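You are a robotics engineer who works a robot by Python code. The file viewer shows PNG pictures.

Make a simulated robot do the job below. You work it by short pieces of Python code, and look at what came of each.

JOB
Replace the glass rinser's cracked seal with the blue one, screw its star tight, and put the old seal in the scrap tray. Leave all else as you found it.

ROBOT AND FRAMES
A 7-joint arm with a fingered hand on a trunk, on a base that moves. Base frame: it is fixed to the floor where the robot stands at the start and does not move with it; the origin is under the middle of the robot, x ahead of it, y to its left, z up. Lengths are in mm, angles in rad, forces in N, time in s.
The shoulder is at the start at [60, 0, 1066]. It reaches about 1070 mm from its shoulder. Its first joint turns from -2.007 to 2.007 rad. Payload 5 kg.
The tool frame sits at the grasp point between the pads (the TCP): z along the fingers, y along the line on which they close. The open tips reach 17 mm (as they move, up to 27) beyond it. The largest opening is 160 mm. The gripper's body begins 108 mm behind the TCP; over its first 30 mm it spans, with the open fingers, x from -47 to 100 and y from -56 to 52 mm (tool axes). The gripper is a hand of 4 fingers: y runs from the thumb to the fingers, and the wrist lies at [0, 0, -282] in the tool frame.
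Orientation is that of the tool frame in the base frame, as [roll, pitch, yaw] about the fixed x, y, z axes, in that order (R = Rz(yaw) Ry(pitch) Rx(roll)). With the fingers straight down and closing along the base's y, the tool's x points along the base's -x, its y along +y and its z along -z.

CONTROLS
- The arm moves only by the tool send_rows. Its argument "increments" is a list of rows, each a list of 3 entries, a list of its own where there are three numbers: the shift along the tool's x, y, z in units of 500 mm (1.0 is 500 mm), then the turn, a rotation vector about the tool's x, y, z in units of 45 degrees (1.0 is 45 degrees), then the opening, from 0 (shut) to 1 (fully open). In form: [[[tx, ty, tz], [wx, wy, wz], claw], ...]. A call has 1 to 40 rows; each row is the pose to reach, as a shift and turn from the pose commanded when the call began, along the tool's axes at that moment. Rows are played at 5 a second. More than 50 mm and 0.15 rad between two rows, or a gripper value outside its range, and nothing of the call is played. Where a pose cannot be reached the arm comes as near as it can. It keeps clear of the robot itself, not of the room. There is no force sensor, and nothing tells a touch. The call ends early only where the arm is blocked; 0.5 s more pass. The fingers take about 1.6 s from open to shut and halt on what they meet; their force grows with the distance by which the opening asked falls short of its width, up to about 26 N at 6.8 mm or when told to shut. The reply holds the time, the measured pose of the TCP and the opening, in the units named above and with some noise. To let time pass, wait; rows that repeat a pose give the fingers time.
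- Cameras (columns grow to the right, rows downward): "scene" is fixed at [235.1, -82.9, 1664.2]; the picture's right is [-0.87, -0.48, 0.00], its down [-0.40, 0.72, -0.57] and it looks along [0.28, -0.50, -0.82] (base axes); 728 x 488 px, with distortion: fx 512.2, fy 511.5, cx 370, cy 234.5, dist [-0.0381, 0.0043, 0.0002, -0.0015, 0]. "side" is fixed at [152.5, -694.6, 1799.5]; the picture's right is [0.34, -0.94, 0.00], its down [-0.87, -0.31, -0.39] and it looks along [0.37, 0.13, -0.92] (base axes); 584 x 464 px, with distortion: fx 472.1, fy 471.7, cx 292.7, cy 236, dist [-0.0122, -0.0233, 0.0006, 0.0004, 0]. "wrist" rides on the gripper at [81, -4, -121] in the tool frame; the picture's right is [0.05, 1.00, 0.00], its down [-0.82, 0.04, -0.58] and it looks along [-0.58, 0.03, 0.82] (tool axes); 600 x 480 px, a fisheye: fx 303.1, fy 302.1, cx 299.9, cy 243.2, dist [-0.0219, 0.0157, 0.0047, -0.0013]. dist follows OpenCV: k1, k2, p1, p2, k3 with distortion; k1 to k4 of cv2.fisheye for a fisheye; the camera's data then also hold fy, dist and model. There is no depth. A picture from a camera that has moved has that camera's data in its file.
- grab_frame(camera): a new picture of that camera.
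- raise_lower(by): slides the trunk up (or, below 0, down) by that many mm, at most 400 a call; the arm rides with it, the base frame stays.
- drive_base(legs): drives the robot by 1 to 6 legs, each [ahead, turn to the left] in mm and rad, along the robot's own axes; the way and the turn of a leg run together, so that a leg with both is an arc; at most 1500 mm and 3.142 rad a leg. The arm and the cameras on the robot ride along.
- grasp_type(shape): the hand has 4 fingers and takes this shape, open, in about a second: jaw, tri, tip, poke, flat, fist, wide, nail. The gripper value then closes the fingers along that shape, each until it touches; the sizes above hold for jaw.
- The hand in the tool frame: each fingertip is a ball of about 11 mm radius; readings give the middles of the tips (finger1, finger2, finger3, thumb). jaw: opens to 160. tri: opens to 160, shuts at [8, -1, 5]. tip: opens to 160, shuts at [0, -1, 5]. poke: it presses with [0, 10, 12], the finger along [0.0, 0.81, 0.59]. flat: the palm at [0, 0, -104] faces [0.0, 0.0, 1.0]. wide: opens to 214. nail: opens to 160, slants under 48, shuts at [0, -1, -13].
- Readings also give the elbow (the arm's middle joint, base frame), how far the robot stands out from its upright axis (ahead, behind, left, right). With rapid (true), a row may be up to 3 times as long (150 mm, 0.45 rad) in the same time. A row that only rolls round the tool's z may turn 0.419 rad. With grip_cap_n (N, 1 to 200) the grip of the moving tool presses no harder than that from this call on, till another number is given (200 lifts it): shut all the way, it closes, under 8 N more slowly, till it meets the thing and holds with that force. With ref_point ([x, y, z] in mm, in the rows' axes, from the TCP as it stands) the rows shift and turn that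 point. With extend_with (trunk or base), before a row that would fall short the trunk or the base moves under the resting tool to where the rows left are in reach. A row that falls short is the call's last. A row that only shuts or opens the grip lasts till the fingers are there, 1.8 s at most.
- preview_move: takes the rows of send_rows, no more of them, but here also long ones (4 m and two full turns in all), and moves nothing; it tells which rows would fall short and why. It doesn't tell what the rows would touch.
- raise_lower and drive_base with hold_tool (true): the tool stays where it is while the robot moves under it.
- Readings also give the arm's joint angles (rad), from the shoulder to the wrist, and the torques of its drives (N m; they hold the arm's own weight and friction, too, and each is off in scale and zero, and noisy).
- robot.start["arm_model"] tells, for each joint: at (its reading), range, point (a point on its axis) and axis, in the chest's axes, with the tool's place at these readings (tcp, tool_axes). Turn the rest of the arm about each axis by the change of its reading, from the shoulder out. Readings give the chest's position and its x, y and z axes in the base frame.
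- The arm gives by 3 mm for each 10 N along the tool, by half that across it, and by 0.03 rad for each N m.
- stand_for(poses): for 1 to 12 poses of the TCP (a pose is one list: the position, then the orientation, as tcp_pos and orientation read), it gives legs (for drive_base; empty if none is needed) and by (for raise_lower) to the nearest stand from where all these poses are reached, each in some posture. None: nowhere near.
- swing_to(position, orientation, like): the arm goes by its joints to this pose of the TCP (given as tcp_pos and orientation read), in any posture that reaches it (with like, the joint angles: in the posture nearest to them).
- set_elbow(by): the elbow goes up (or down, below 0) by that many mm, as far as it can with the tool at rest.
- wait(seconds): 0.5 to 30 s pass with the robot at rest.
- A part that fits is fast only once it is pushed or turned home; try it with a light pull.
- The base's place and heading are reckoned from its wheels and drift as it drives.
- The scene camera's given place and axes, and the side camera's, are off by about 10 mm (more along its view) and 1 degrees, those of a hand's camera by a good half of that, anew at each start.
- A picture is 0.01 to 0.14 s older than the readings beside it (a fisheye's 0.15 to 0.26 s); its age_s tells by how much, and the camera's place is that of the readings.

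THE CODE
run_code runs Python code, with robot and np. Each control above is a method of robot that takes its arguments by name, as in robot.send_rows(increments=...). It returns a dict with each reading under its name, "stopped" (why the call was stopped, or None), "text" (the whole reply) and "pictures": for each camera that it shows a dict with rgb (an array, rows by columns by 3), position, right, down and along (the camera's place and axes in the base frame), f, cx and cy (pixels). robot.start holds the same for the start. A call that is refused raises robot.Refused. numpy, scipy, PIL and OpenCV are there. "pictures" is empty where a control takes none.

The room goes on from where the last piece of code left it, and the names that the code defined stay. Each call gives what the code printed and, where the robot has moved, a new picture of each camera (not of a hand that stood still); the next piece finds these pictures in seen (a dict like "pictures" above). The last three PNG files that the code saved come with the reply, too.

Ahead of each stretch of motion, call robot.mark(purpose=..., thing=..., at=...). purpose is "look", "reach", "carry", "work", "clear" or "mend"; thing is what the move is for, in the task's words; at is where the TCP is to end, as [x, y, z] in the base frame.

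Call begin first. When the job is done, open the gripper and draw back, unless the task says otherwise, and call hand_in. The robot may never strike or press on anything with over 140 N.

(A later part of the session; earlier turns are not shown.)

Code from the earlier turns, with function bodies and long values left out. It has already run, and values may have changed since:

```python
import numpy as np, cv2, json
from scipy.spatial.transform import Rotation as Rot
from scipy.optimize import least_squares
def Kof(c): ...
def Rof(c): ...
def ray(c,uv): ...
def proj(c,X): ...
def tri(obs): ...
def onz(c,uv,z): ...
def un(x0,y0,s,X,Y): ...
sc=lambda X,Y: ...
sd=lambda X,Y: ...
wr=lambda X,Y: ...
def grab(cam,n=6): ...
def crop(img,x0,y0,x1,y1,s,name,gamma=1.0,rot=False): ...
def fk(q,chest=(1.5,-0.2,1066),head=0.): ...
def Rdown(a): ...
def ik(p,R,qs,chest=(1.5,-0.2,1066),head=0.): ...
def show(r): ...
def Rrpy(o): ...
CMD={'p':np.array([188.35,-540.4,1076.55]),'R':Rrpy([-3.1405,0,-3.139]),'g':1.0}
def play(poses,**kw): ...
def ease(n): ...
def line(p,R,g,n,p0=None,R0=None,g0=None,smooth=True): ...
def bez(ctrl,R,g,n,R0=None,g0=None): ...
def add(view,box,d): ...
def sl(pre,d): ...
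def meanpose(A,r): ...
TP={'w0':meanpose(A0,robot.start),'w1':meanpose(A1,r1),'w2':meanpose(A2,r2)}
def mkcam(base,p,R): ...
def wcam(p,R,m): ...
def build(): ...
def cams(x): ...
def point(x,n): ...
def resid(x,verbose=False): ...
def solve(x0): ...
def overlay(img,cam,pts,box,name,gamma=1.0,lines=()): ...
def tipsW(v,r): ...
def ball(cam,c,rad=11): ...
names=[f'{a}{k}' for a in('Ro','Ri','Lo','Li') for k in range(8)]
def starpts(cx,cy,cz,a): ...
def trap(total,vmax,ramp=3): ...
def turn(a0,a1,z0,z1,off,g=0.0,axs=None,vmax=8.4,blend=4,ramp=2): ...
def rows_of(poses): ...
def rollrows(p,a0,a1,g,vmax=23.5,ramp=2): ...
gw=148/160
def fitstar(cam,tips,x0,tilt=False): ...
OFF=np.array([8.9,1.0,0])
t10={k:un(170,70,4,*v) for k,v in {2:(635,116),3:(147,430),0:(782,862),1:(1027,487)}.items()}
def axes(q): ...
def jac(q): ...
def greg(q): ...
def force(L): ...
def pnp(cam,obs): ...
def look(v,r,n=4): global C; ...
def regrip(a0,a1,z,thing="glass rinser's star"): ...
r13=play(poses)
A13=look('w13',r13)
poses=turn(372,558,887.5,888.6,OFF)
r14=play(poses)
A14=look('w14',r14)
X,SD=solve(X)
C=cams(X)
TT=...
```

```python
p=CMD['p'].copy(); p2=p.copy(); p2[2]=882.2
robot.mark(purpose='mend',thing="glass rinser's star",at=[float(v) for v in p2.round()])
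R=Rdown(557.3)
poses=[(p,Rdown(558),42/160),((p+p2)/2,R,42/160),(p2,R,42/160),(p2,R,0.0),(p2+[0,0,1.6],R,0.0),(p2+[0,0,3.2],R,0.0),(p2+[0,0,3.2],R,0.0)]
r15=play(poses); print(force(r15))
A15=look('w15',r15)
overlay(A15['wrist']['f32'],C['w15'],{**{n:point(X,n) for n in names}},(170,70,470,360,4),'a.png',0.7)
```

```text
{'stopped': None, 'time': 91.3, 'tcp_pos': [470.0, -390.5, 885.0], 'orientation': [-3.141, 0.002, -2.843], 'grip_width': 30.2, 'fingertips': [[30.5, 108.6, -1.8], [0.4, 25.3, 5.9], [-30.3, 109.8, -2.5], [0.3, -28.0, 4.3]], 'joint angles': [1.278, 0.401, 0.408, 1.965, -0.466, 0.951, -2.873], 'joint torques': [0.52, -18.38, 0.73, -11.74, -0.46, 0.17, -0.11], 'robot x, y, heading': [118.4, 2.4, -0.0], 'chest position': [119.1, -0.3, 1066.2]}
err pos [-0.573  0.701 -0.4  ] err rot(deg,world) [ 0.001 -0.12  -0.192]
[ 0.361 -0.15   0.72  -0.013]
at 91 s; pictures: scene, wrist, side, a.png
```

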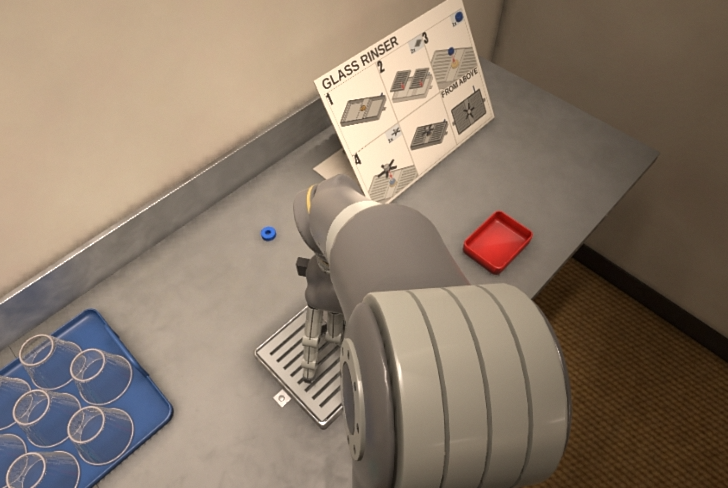

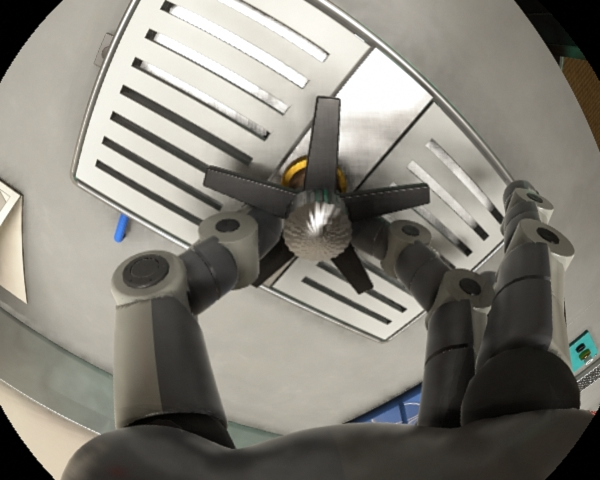

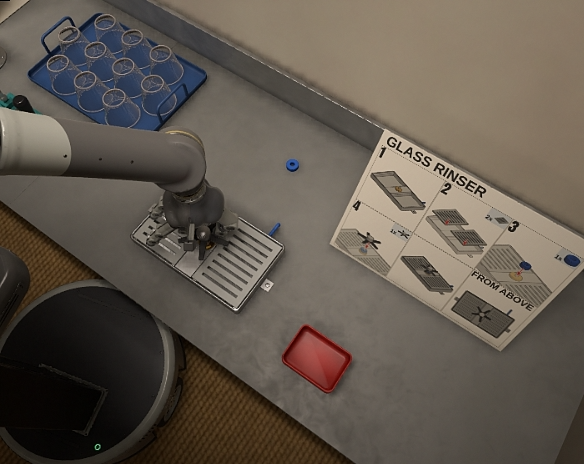

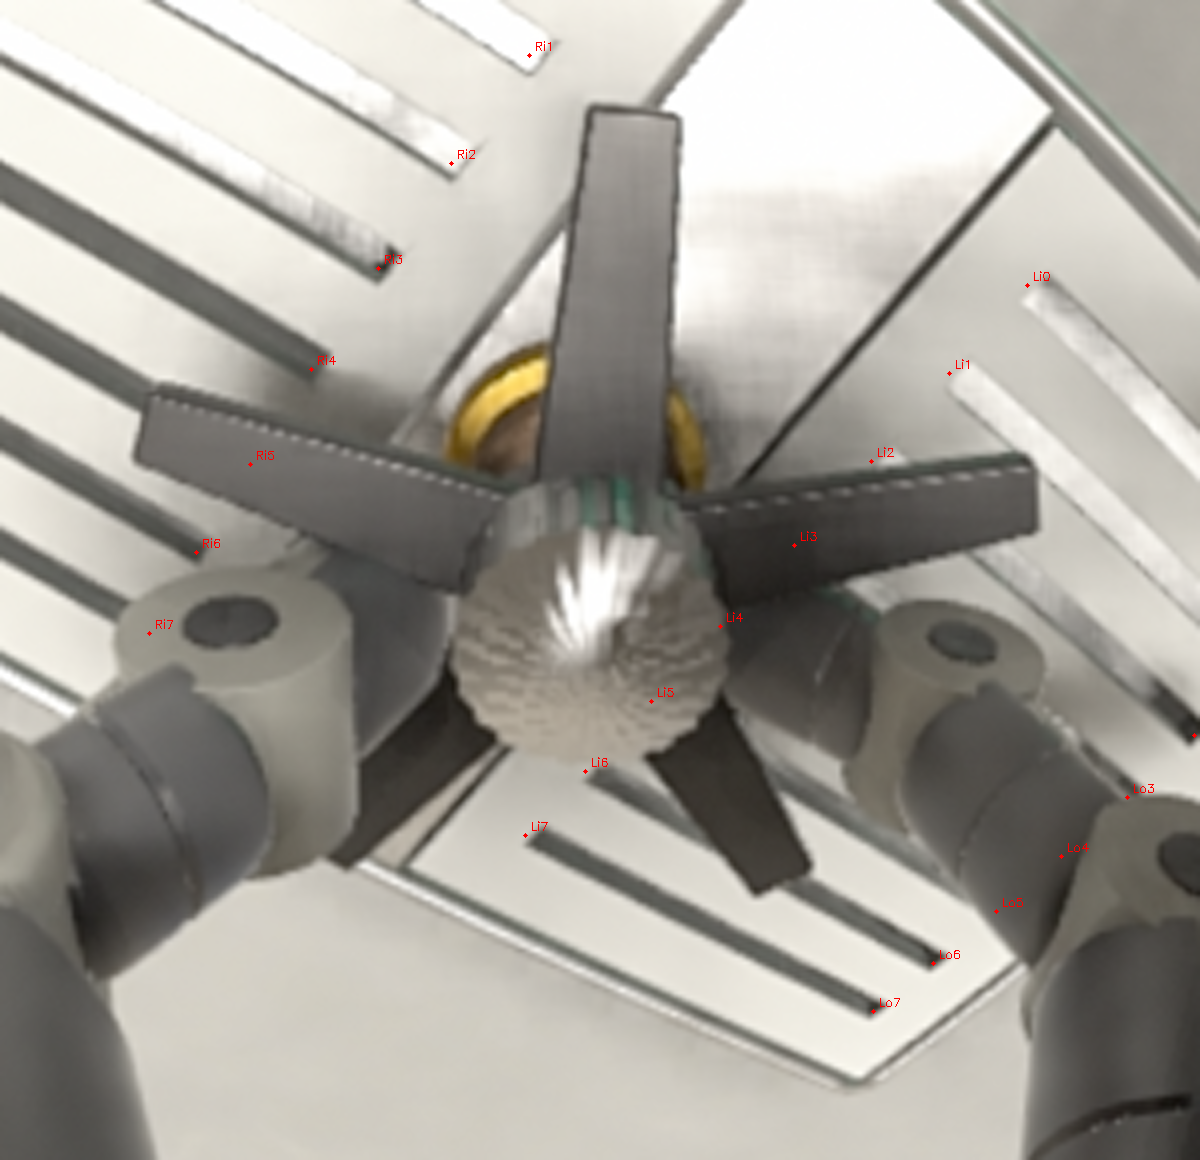

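```python
add('w15',(170,70,4),{**sl('Ri',{1:(542,59),2:(463,165),3:(388,269),4:(321,368),6:(205,552)}),**sl('Li',{0:(1035,288),1:(957,375),6:(593,772),7:(532,836)}),'Lo6':(938,961),'Lo7':(877,1008)})
X,SD=solve(X); C=cams(X)
t={k:un(170,70,4,*v) for k,v in {2:(635,114),3:(143,428),0:(786,883),1:(1036,498)}.items()}
f,e=fitstar(C['w15'],t,[462,-393,880,54],True); p,R=C['w15']['tp']; print(p,f,e,'in tool',R.T@(f[:3]-p))
robot.mark(purpose='carry',thing="glass rinser's star",at=[490,-310,935])
p=CMD['p'].copy(); R=CMD['R']
poses=[(p+[0,0,z],R,0) for z in (2,6,12,20,28)]
CP=CMD['p'].copy(); CMD['p']=poses[-1][0]
more=bez([p+[0,0,52],p+[22,80,50]],R,0,6); CMD['p']=CP
poses+=more[1:]+[more[-1]]
r16=play(poses); print(force(r16))
A16=look('w16',r16)
overlay(A16['wrist']['f32'],C['w16'],{**{n:point(X,n) for n in names}},(100,70,400,360,4),'a.png',0.7)
crop(A16['side']['f32'],150,180,260,280,10,'b.png',0.7)
crop(A16['scene']['f32'],270,260,400,380,8,'c.png',0.7)
```

```text
[ 470.457 -391.773  884.998] [ 460.817 -392.667  886.625   52.344    0.035   -0.027] 0.1220970511055567 in tool [ 9.467  2.004 -1.651]
{'stopped': None, 'time': 93.7, 'tcp_pos': [494.0, -310.6, 935.1], 'orientation': [-3.14, 0.0, -2.843], 'grip_width': 28.0, 'fingertips': [[29.8, 95.4, 4.2], [0.1, 22.2, 4.4], [-29.5, 93.9, 4.2], [-0.1, -25.1, 3.0]], 'joint angles': [1.211, 0.218, 0.473, 2.07, -0.403, 1.028, -2.81], 'joint torques': [1.02, -14.16, 0.1, -12.55, -0.37, 0.3, -0.18], 'robot x, y, heading': [118.4, 2.4, -0.0], 'chest position': [119.1, -0.2, 1066.2]}
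err pos [ 1.427  0.601 -0.3  ] err rot(deg,world) [-0.087 -0.027 -0.192]
[0.092 0.358 1.65  0.044]
at 94 s; pictures: scene, wrist, side, a.png, b.png, c.png
```

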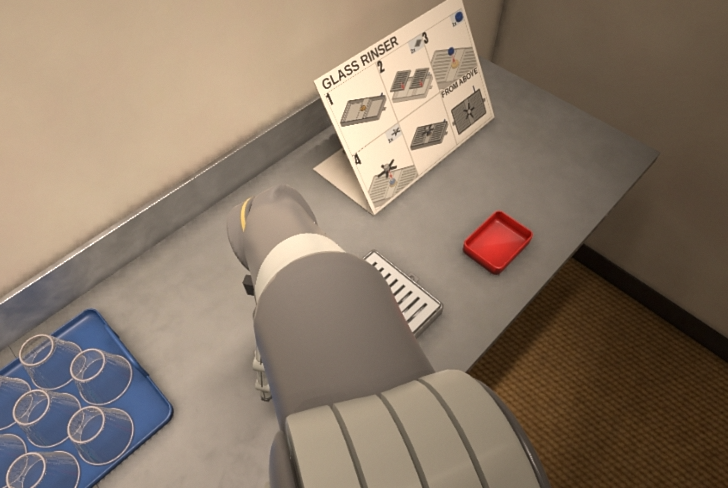

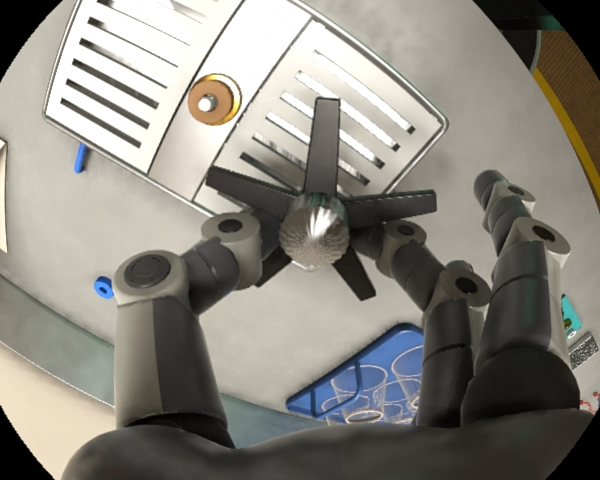

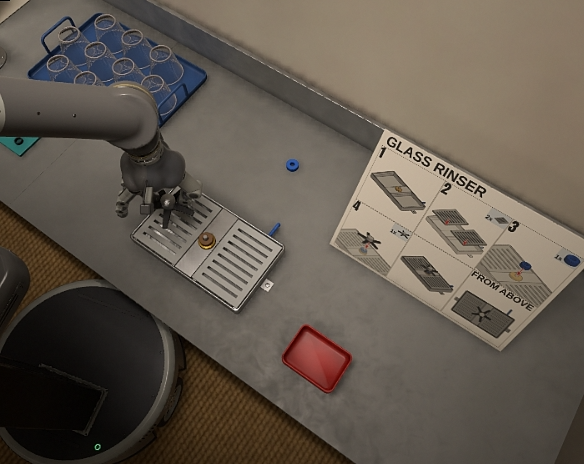

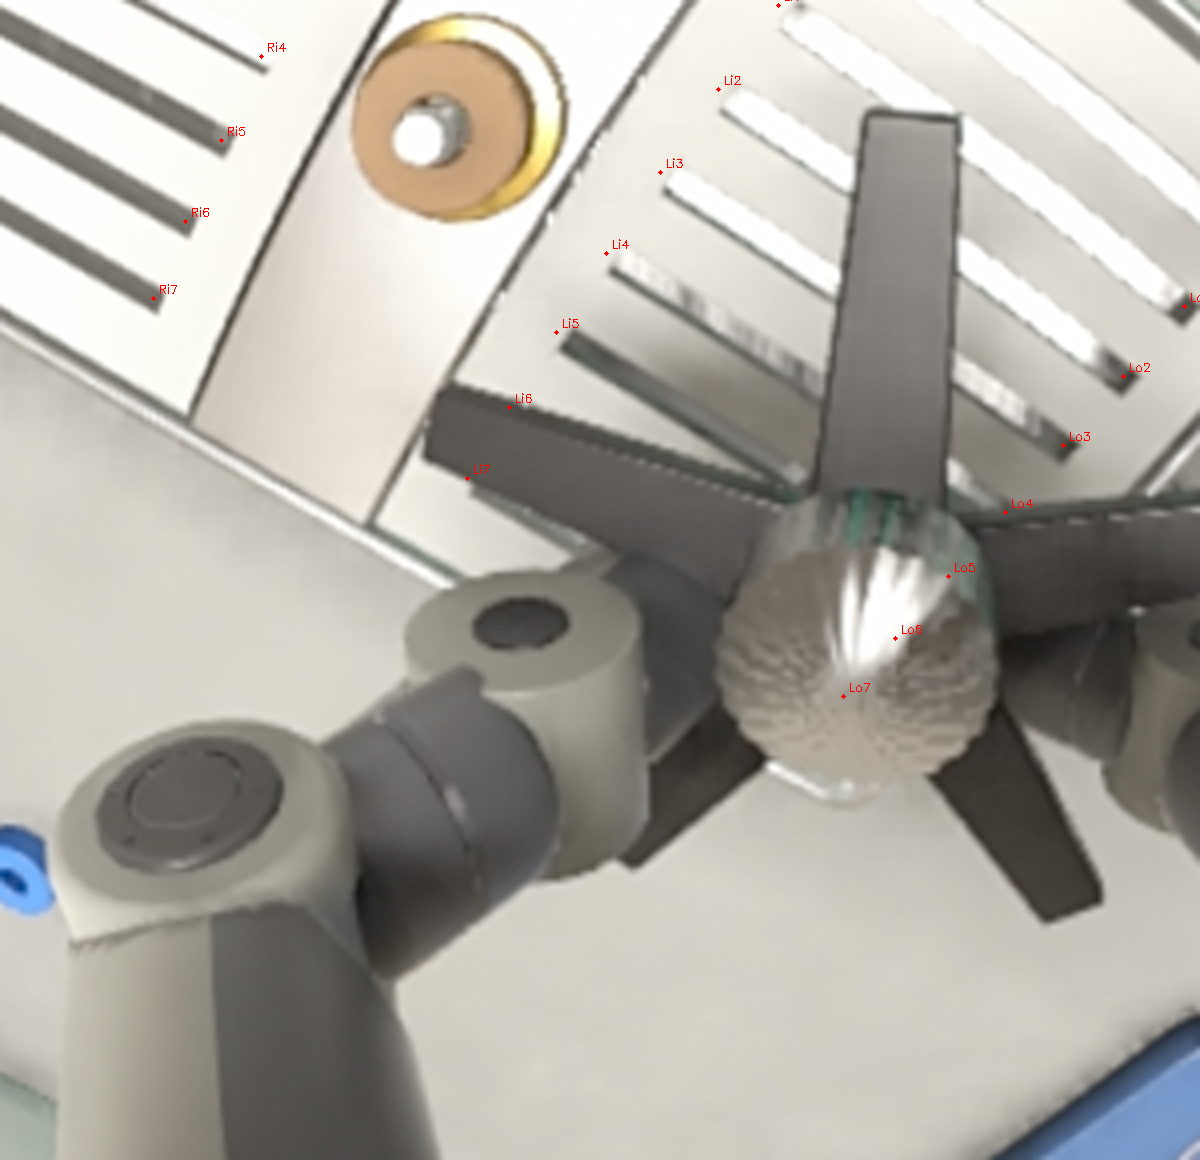

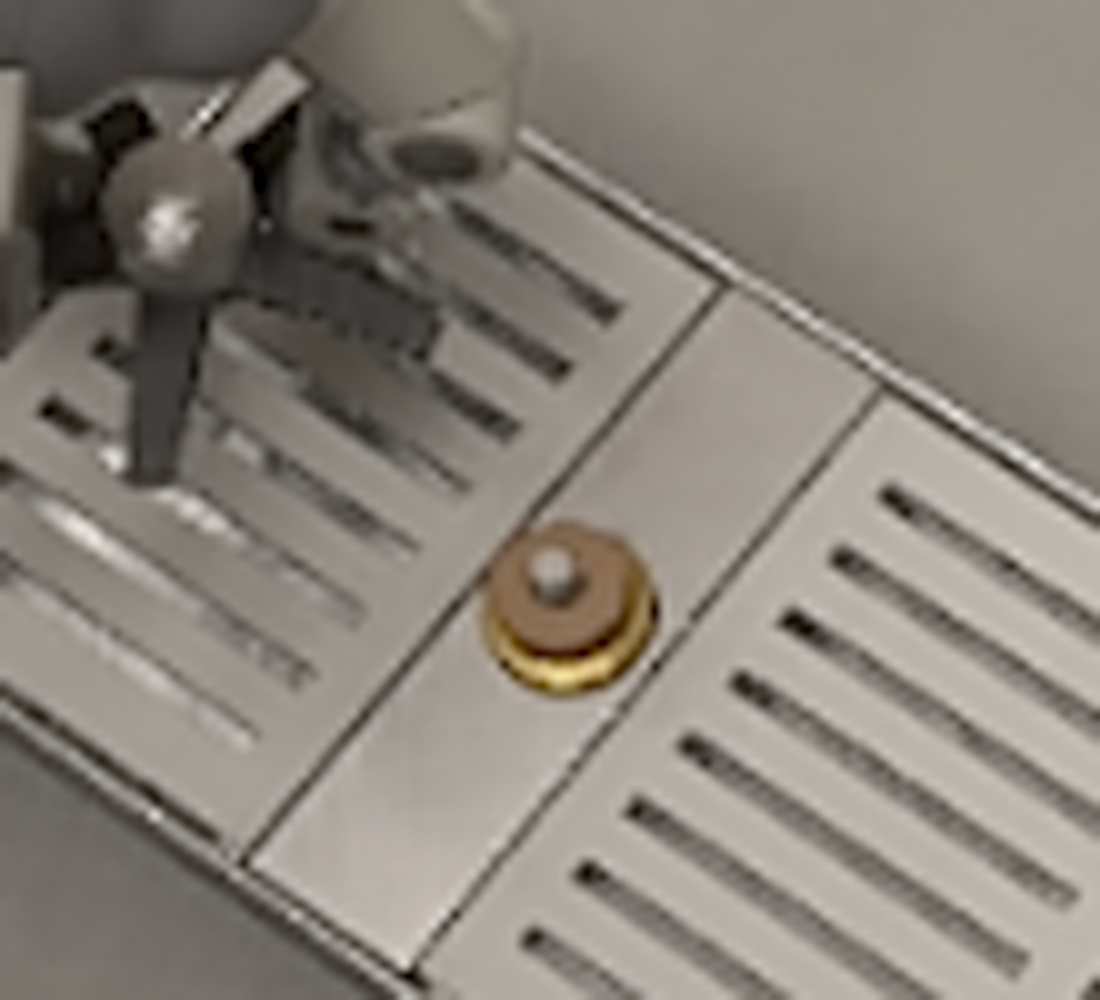

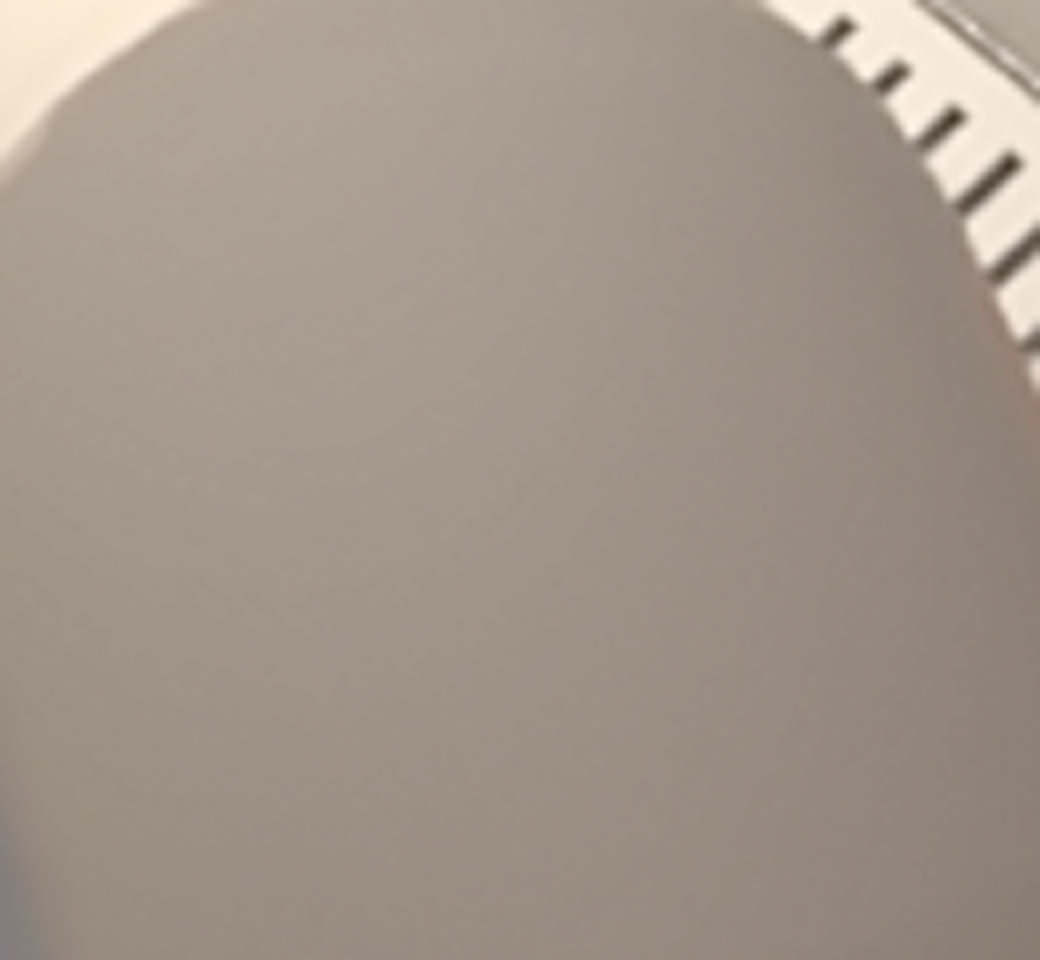

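```python
add('w16',(100,70,4),{**sl('Ri',{5:(229,142),6:(193,225),7:(161,302)}),**sl('Li',{1:(788,12),2:(727,97),3:(668,179),4:(615,259),5:(564,338)}),**sl('Lo',{1:(1192,315),2:(1130,385),3:(1071,452)})})
X,SD=solve(X); C=cams(X)
crop(A16['wrist']['f32'],170,70,470,360,4,'a.png',0.6)
crop(A16['wrist']['f32'],180,65,250,135,15,'b.png',1)
```

```text
at 94 s; pictures: a.png, b.png
```

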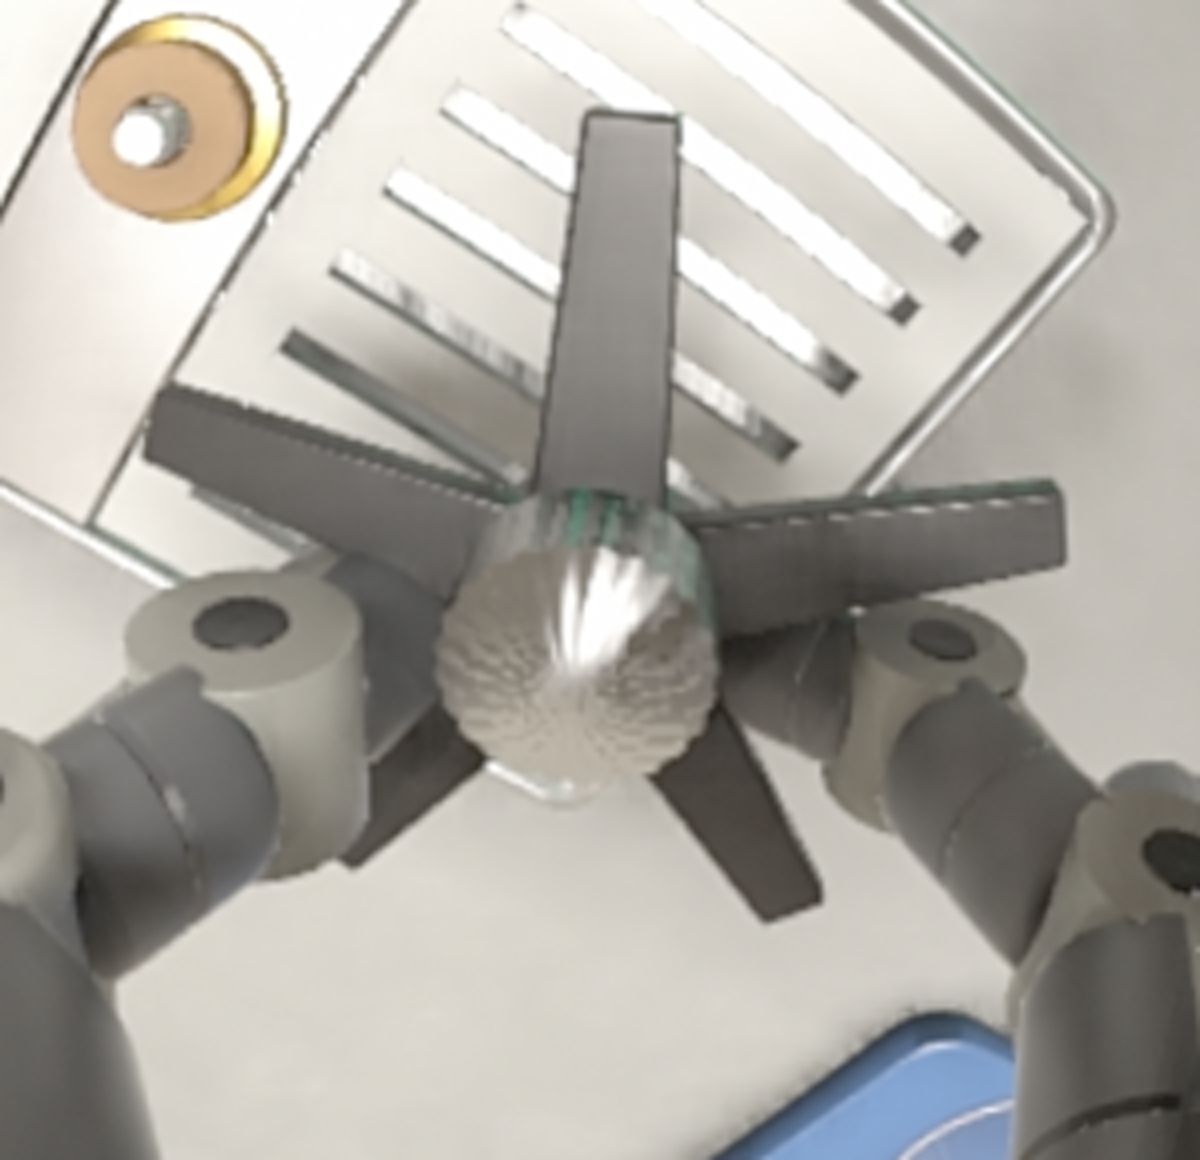

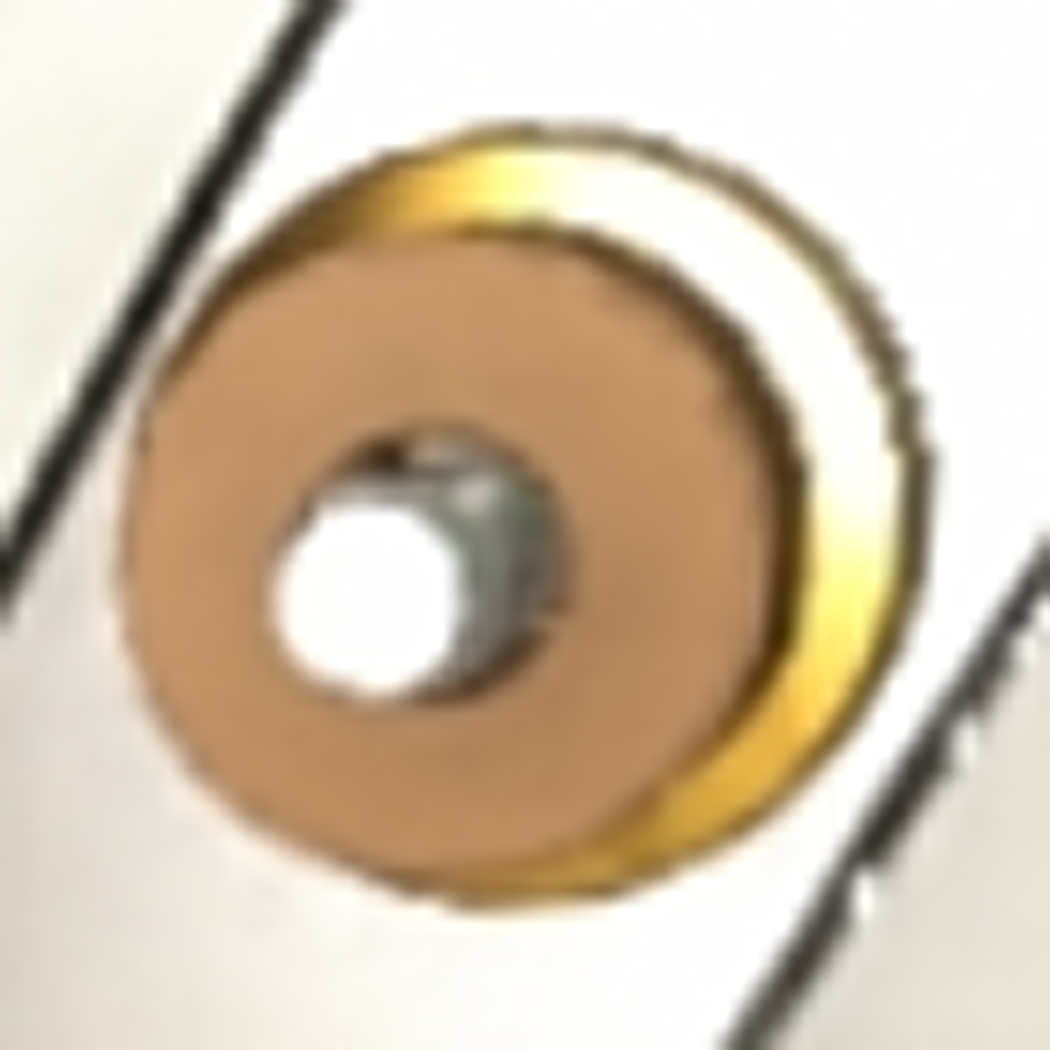

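```python
t={k:un(170,70,4,*v) for k,v in {2:(633,118),3:(151,431),0:(796,912),1:(1064,533)}.items()}
f,e=fitstar(C['w16'],t,[483,-313,937,54],True); p,R=C['w16']['tp']; print(p,f,e,'in tool',R.T@(f[:3]-p),'tilt in tool deg',np.degrees(R.T@np.r_[f[4:6],0]))
b16=lambda *v:un(180,65,15,*v); s16=lambda *v:un(150,180,10,*v)
print('stud top',tri([(C['w16'],b16(368,598)),(C['side'],s16(552,568))]))
print('seal top ctr',tri([(C['w16'],b16(440,556)),(C['side'],s16(560,587))]))
def circfit(cam,uvs,cxy,z0,r0):
    def f(v):
        return [np.linalg.norm(onz(cam,uv,v[0])[:2]-cxy)-v[1] for uv in uvs]
    s=least_squares(f,[z0,r0]); return s.x,np.round(s.fun,2)
cxy=np.array([461.6,-392.85])
print('seal rim',circfit(C['w16'],[b16(*v) for v in[(118,560),(150,400),(250,280),(450,235),(650,295),(745,430),(762,570),(730,700),(620,825),(430,875),(240,820),(150,710)]],cxy,865,14))
print('hole',circfit(C['w16'],[b16(*v) for v in[(330,470),(430,420),(530,460),(572,560),(540,660),(450,705)]],cxy,865,6))
print('stud',circfit(C['w16'],[b16(*v) for v in[(272,595),(365,500),(462,595),(375,695)]],cxy,875,4))
print('boss',circfit(C['w16'],[b16(*v) for v in[(400,152),(560,122),(760,185),(900,350),(935,500),(890,680),(760,830),(540,910)]],cxy,848,18))
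print(X['pt_seal'],X['rin'],X['pt_tabR'])
def circ3(cam,uvs,z):
    P=np.array([onz(cam,uv,z)[:2] for uv in uvs]); s=least_squares(lambda v:np.linalg.norm(P-v[:2],axis=1)-v[2],np.r_[P.mean(0),10]); return s.x,np.round(s.fun,2)
b2=lambda *v:un(185,305,14,*v)
print('blue top',circ3(C['w2'],[b2(*v) for v in[(195,350),(215,305),(290,285),(400,310),(465,370),(470,430),(400,470),(300,462),(225,415)]],X['pt_seal'][2]))
for z in(820,822,824): print(z,circ3(C['w2'],[b2(*v) for v in[(210,280),(245,230),(310,213),(400,235),(465,280),(490,340)]],z))
for uv in[(0,203),(150,312),(354,463)]: pass
for uv in[(173,413),(150,372)]: print('tray glasses',onz(C['scene'],uv,830))
print(onz(C['side'],(140,147),830),onz(C['side'],(207,75),830))
print('backsplash',[onz(C['side'],uv,822) for uv in[(220,65),(370,150)]])
```

```text
[ 492.278 -312.447  934.03 ] [ 482.561 -313.287  939.702   53.169    0.128    0.036] 0.2489983296533566 in tool [ 9.531  2.057 -5.677] tilt in tool deg [-7.619 -0.226 -0.002]
stud top (array([ 461.804, -392.514,  875.079]), [0.2, 0.2])
seal top ctr (array([ 461.717, -392.545,  864.627]), [0.1, 0.1])
seal rim (array([865.353,  14.918]), array([-0.34, -0.07,  0.12, -0.6 ,  0.09,  0.08, -0.04,  0.19,  0.26, -0.06,  0.3 ,  0.05]))
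hole (array([866.045,   6.475]), array([-0.6 , -0.39, -0.19,  0.11,  0.59,  0.47]))
stud (array([875.459,   4.209]), array([-0.25, -0.4 ,  0.16,  0.49]))
boss (array([851.296,  19.275]), array([-1.03, -0.65, -0.22,  0.17,  0.47,  0.4 ,  0.34,  0.5 ]))
[ 720.732 -499.519  832.711] [ 461.661 -392.761  847.529   -0.261   18.055   37.714  129.172    0.049    0.      -0.049    0.   ] [ 421.696 -547.935  816.129]
blue top (array([ 720.137, -499.224,   15.199]), array([-0.58,  0.  ,  0.16,  0.48, -0.24, -0.36, -0.1 ,  0.68, -0.04]))
820 (array([ 723.948, -500.639,   15.043]), array([ 0.04, -0.21,  0.28, -0.08, -0.1 ,  0.07]))
822 (array([ 721.392, -499.906,   14.932]), array([ 0.04, -0.2 ,  0.28, -0.08, -0.1 ,  0.07]))
824 (array([ 718.837, -499.173,   14.821]), array([ 0.04, -0.2 ,  0.28, -0.08, -0.1 ,  0.07]))
tray glasses [ 641.602 -126.832  830.   ]
tray glasses [ 723.803 -160.125  830.   ]
[ 641.57  -133.714  830.   ] [ 903.618 -196.764  830.   ]
backsplash [array([ 953.354, -211.581,  822.   ]), array([ 829.375, -664.186,  822.   ])]
at 94 s; pictures: none, as the robot has not moved
```

```python
STUD=np.array([461.7,-392.7]); ZC=822.5
ps=np.array([511.,-157,838.8]); R=CMD['R']
robot.mark(purpose='carry',thing="glass rinser's star",at=[511,-157,839])
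poses=bez([(510,-165,935),(511,-157,900),ps],R,0,10)
poses+=[(ps,R,0)]
print(robot.preview_move(increments=rows_of(poses))['text'])
r=play(poses); print(force(r))
assert r['stopped'] is None
robot.mark(purpose='clear',thing="glass rinser's star",at=[511,-157,839])
r17=play([(ps,R,g/160) for g in (27,31,35,40,48,58)])
A17=look('w17',r17)
crop(A17['wrist']['f32'],170,70,470,360,4,'a.png',0.6)
```

```text
every row is in reach
fingertips at the last pose, as now bent (base frame): [[455.0, -75.0, 835.0], [505.0, -136.0, 834.0], [513.0, -59.0, 835.0], [519.0, -181.0, 836.0]]
{'stopped': None, 'time': 96.1, 'tcp_pos': [512.7, -156.4, 839.1], 'orientation': [-3.141, 0.0, -2.843], 'grip_width': 28.1, 'fingertips': [[29.8, 95.4, 4.2], [0.1, 22.2, 4.4], [-29.5, 93.9, 4.2], [-0.1, -25.1, 3.0]], 'joint angles': [0.969, 0.269, 0.567, 2.356, -0.436, 0.663, -2.234], 'joint torques': [1.14, -13.1, 0.28, -9.1, -0.38, 0.16, -0.18], 'robot x, y, heading': [118.4, 2.4, -0.0], 'chest position': [119.2, -0.1, 1066.4]}
err pos [1.7 0.6 0.3] err rot(deg,world) [-0.032 -0.01  -0.192]
[-0.093  0.141  1.322  0.044]
{'stopped': None, 'time': 98.3, 'tcp_pos': [512.5, -156.6, 839.2], 'orientation': [-3.141, 0.002, -2.843], 'grip_width': 58.3, 'fingertips': [[29.8, 123.6, -14.6], [-0.2, 39.0, 6.1], [-30.3, 123.2, -13.1], [-0.2, -41.5, 4.1]], 'joint angles': [0.969, 0.269, 0.565, 2.356, -0.435, 0.663, -2.236], 'joint torques': [0.7, -12.15, 0.02, -9.3, -0.43, 0.23, -0.07], 'robot x, y, heading': [118.4, 2.4, -0.0], 'chest position': [119.1, -0.2, 1066.4]}
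err pos [1.5 0.4 0.4] err rot(deg,world) [ 0.001 -0.12  -0.192]
at 98 s; pictures: scene, wrist, side, a.png
```

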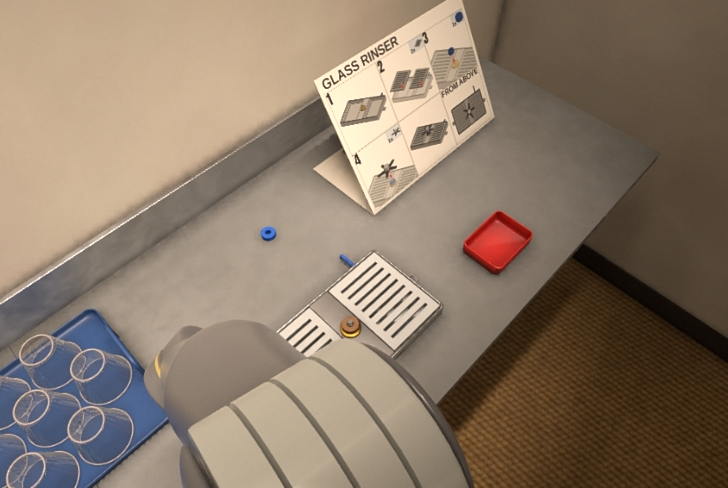

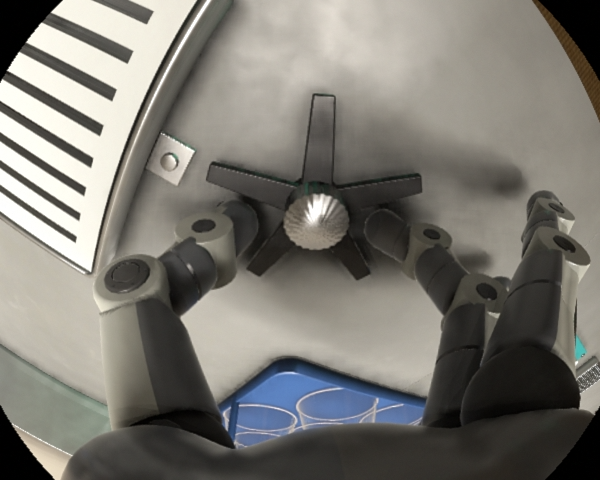

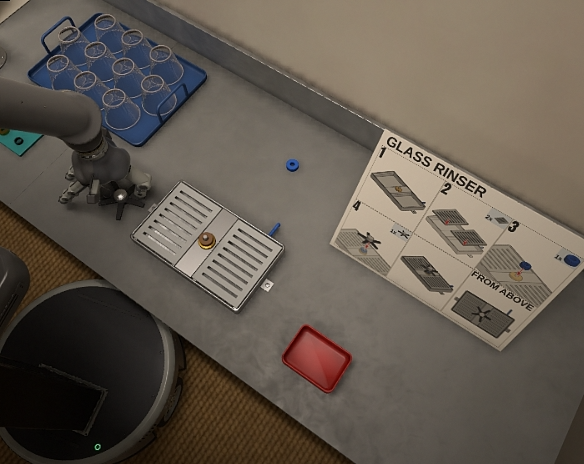

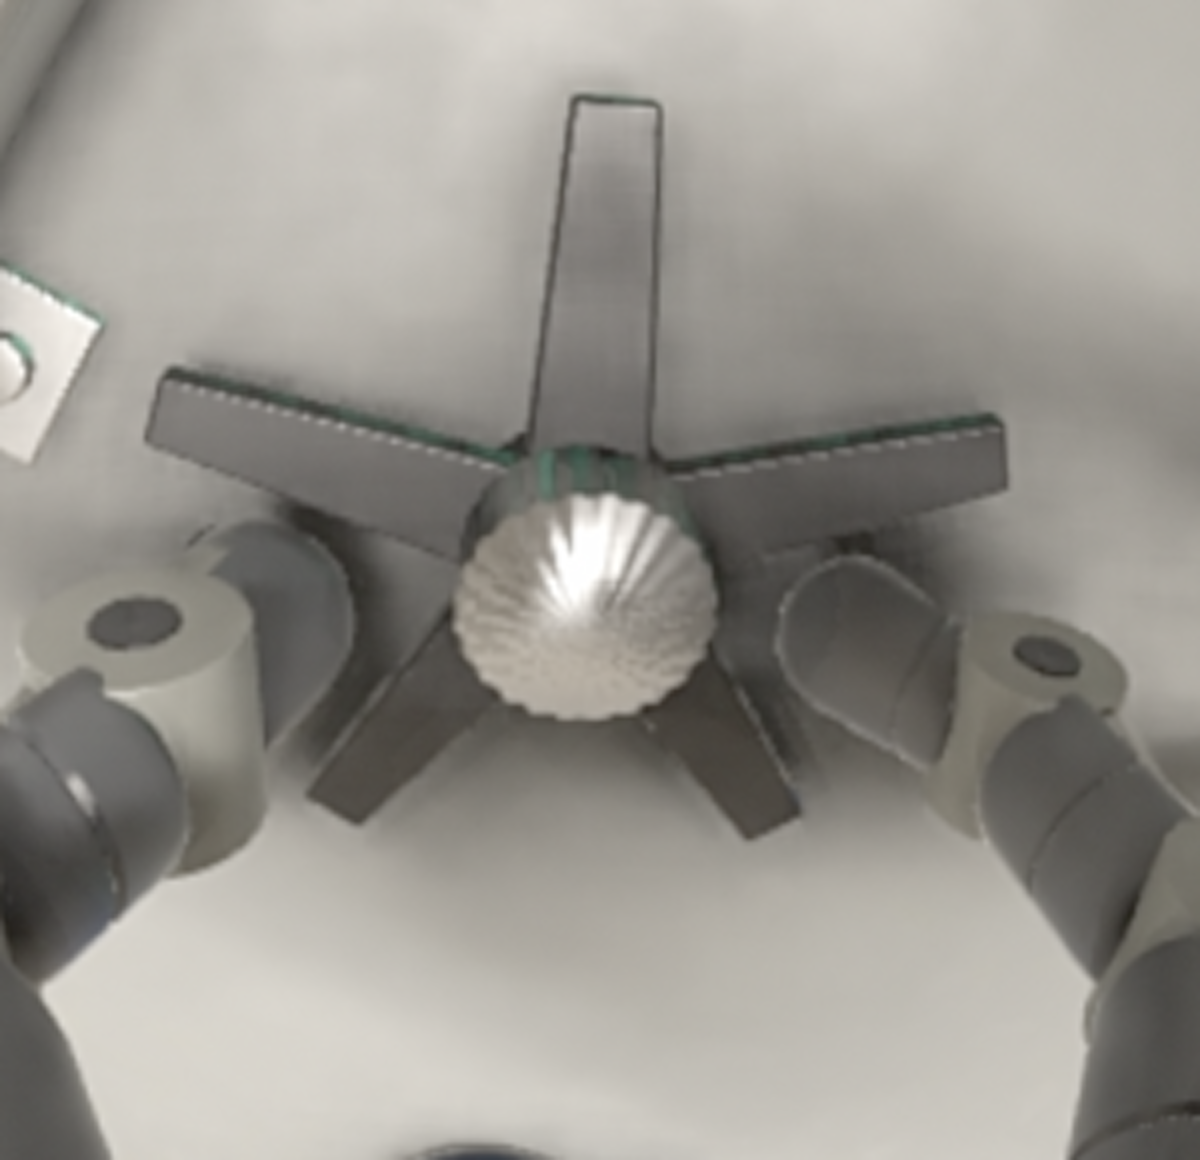

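```python
t={k:un(170,70,4,*v) for k,v in {2:(617,105),3:(155,412),4:(333,811),0:(775,828),1:(1006,458)}.items()}
f,e=fitstar(C['w17'],t,[503,-160,834,54],True); p,R=C['w17']['tp']; print(p,f,e,'in tool',R.T@(f[:3]-p)); STAR17=f
def Rt(a,tx=0.,ty=0.): return Rdown(a)@Rot.from_euler('xy',[tx,ty],degrees=True).as_matrix()
TX=-2.2
print('finger/thumb z',(Rt(520,TX)@[0,26,6])[2],(Rt(520,TX)@[0,-26,4])[2])
robot.mark(purpose='reach',thing='cracked old seal',at=[462,-392,868])
Rs=Rt(520,TX); pp=np.r_[STUD,905]+Rs@[0,1,0]
p=CMD['p'].copy(); R0=CMD['R']
poses=[(p+[0,0,z],R0,58/160) for z in (5,18)]
CP=CMD['p'].copy(); CMD['p']=poses[-1][0]
more=bez([p+[0,0,100],pp+[15,70,35],pp],Rs,48/160,11); CMD['p']=CP
poses+=more[1:]+[more[-1]]
print(np.array([q[0] for q in poses]).round(0)); t=robot.preview_move(increments=rows_of(poses))['text']; print(t)
```

```text
[ 511.523 -156.676  838.757] [ 501.972 -158.063  831.42    53.108    0.       0.003] 0.12188464086562584 in tool [9.546 1.498 7.322]
finger/thumb z -4.997494462188208 -4.995134701918003
[[ 511. -157.  844.]
 [ 511. -157.  857.]
 [ 510. -162.  880.]
 [ 507. -179.  900.]
 [ 501. -207.  915.]
 [ 494. -241.  924.]
 [ 486. -278.  927.]
 [ 479. -313.  925.]
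 [ 472. -345.  920.]
 [ 467. -370.  914.]
 [ 463. -386.  908.]
 [ 462. -392.  905.]
 [ 462. -392.  905.]]
every row is in reach
fingertips at the last pose, as now bent (base frame): [[477.0, -266.0, 924.0], [476.0, -355.0, 901.0], [533.0, -287.0, 923.0], [449.0, -430.0, 900.0]]
at 98 s; pictures: scene, wrist, side
```

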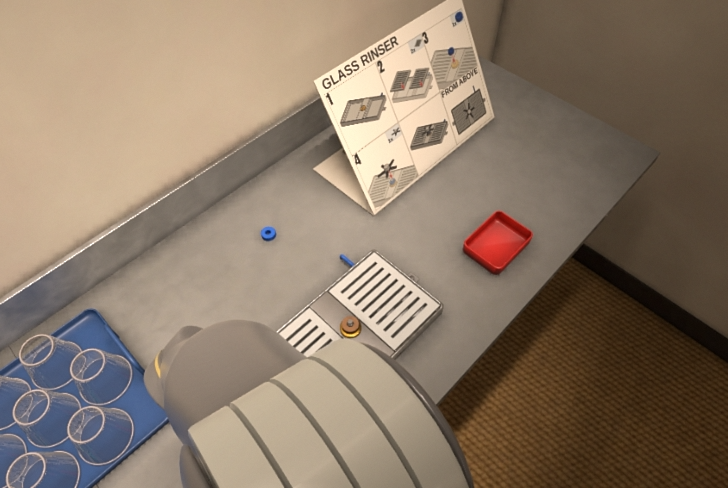

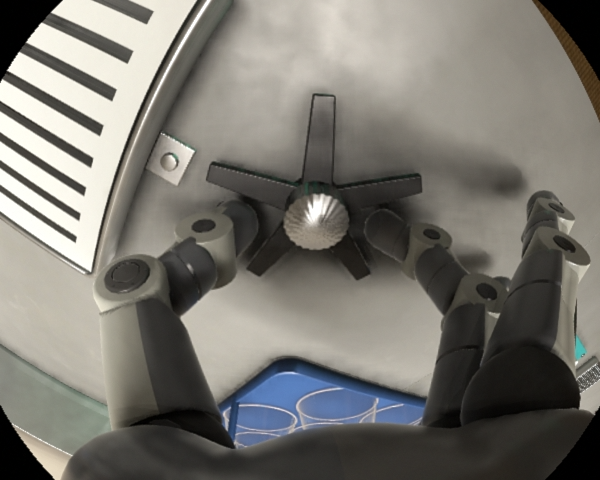

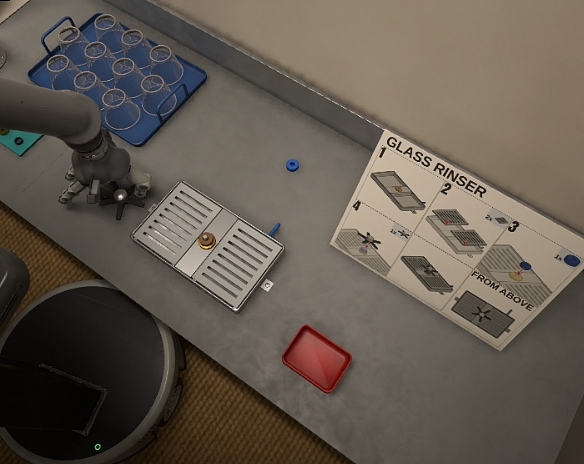

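```python
r18=play(poses)
A18=look('w18',r18)
def ring(c,r,n=48): return [np.array(c)+[r*np.cos(t),r*np.sin(t),0] for t in np.linspace(0,2*np.pi,n,endpoint=False)]
overlay(A18['wrist']['f32'],C['w18'],{**{n:point(X,n) for n in names}},(170,50,470,320,4),'a.png',0.8)
overlay(A18['wrist']['f32'],C['w18'],{},(260,130,360,230,11),'b.png',0.8,[ring([*STUD,865],15),ring([*STUD,875],4.2,16),ring([*STUD,847.5],19)])
crop(A17['scene']['f32'],330,305,372,347,22,'c.png',0.8)
```

```text
{'stopped': None, 'time': 100.9, 'tcp_pos': [462.0, -392.1, 904.4], 'orientation': [3.101, -0.003, 2.789], 'grip_width': 48.1, 'fingertips': [[30.2, 124.6, -15.0], [0.0, 33.9, 6.3], [-30.4, 125.0, -15.3], [-0.8, -37.9, 4.7]], 'joint angles': [1.258, 0.365, 0.344, 1.946, -0.387, 1.025, -2.351], 'joint torques': [1.08, -17.86, -0.11, -11.76, -0.42, 0.26, -0.09], 'robot x, y, heading': [118.4, 2.4, -0.0], 'chest position': [119.2, -0.4, 1066.5]}
err pos [-0.042 -0.339 -0.638] err rot(deg,world) [ 0.177  0.118 -0.202]
at 101 s; pictures: scene, wrist, side, a.png, b.png, c.png
```

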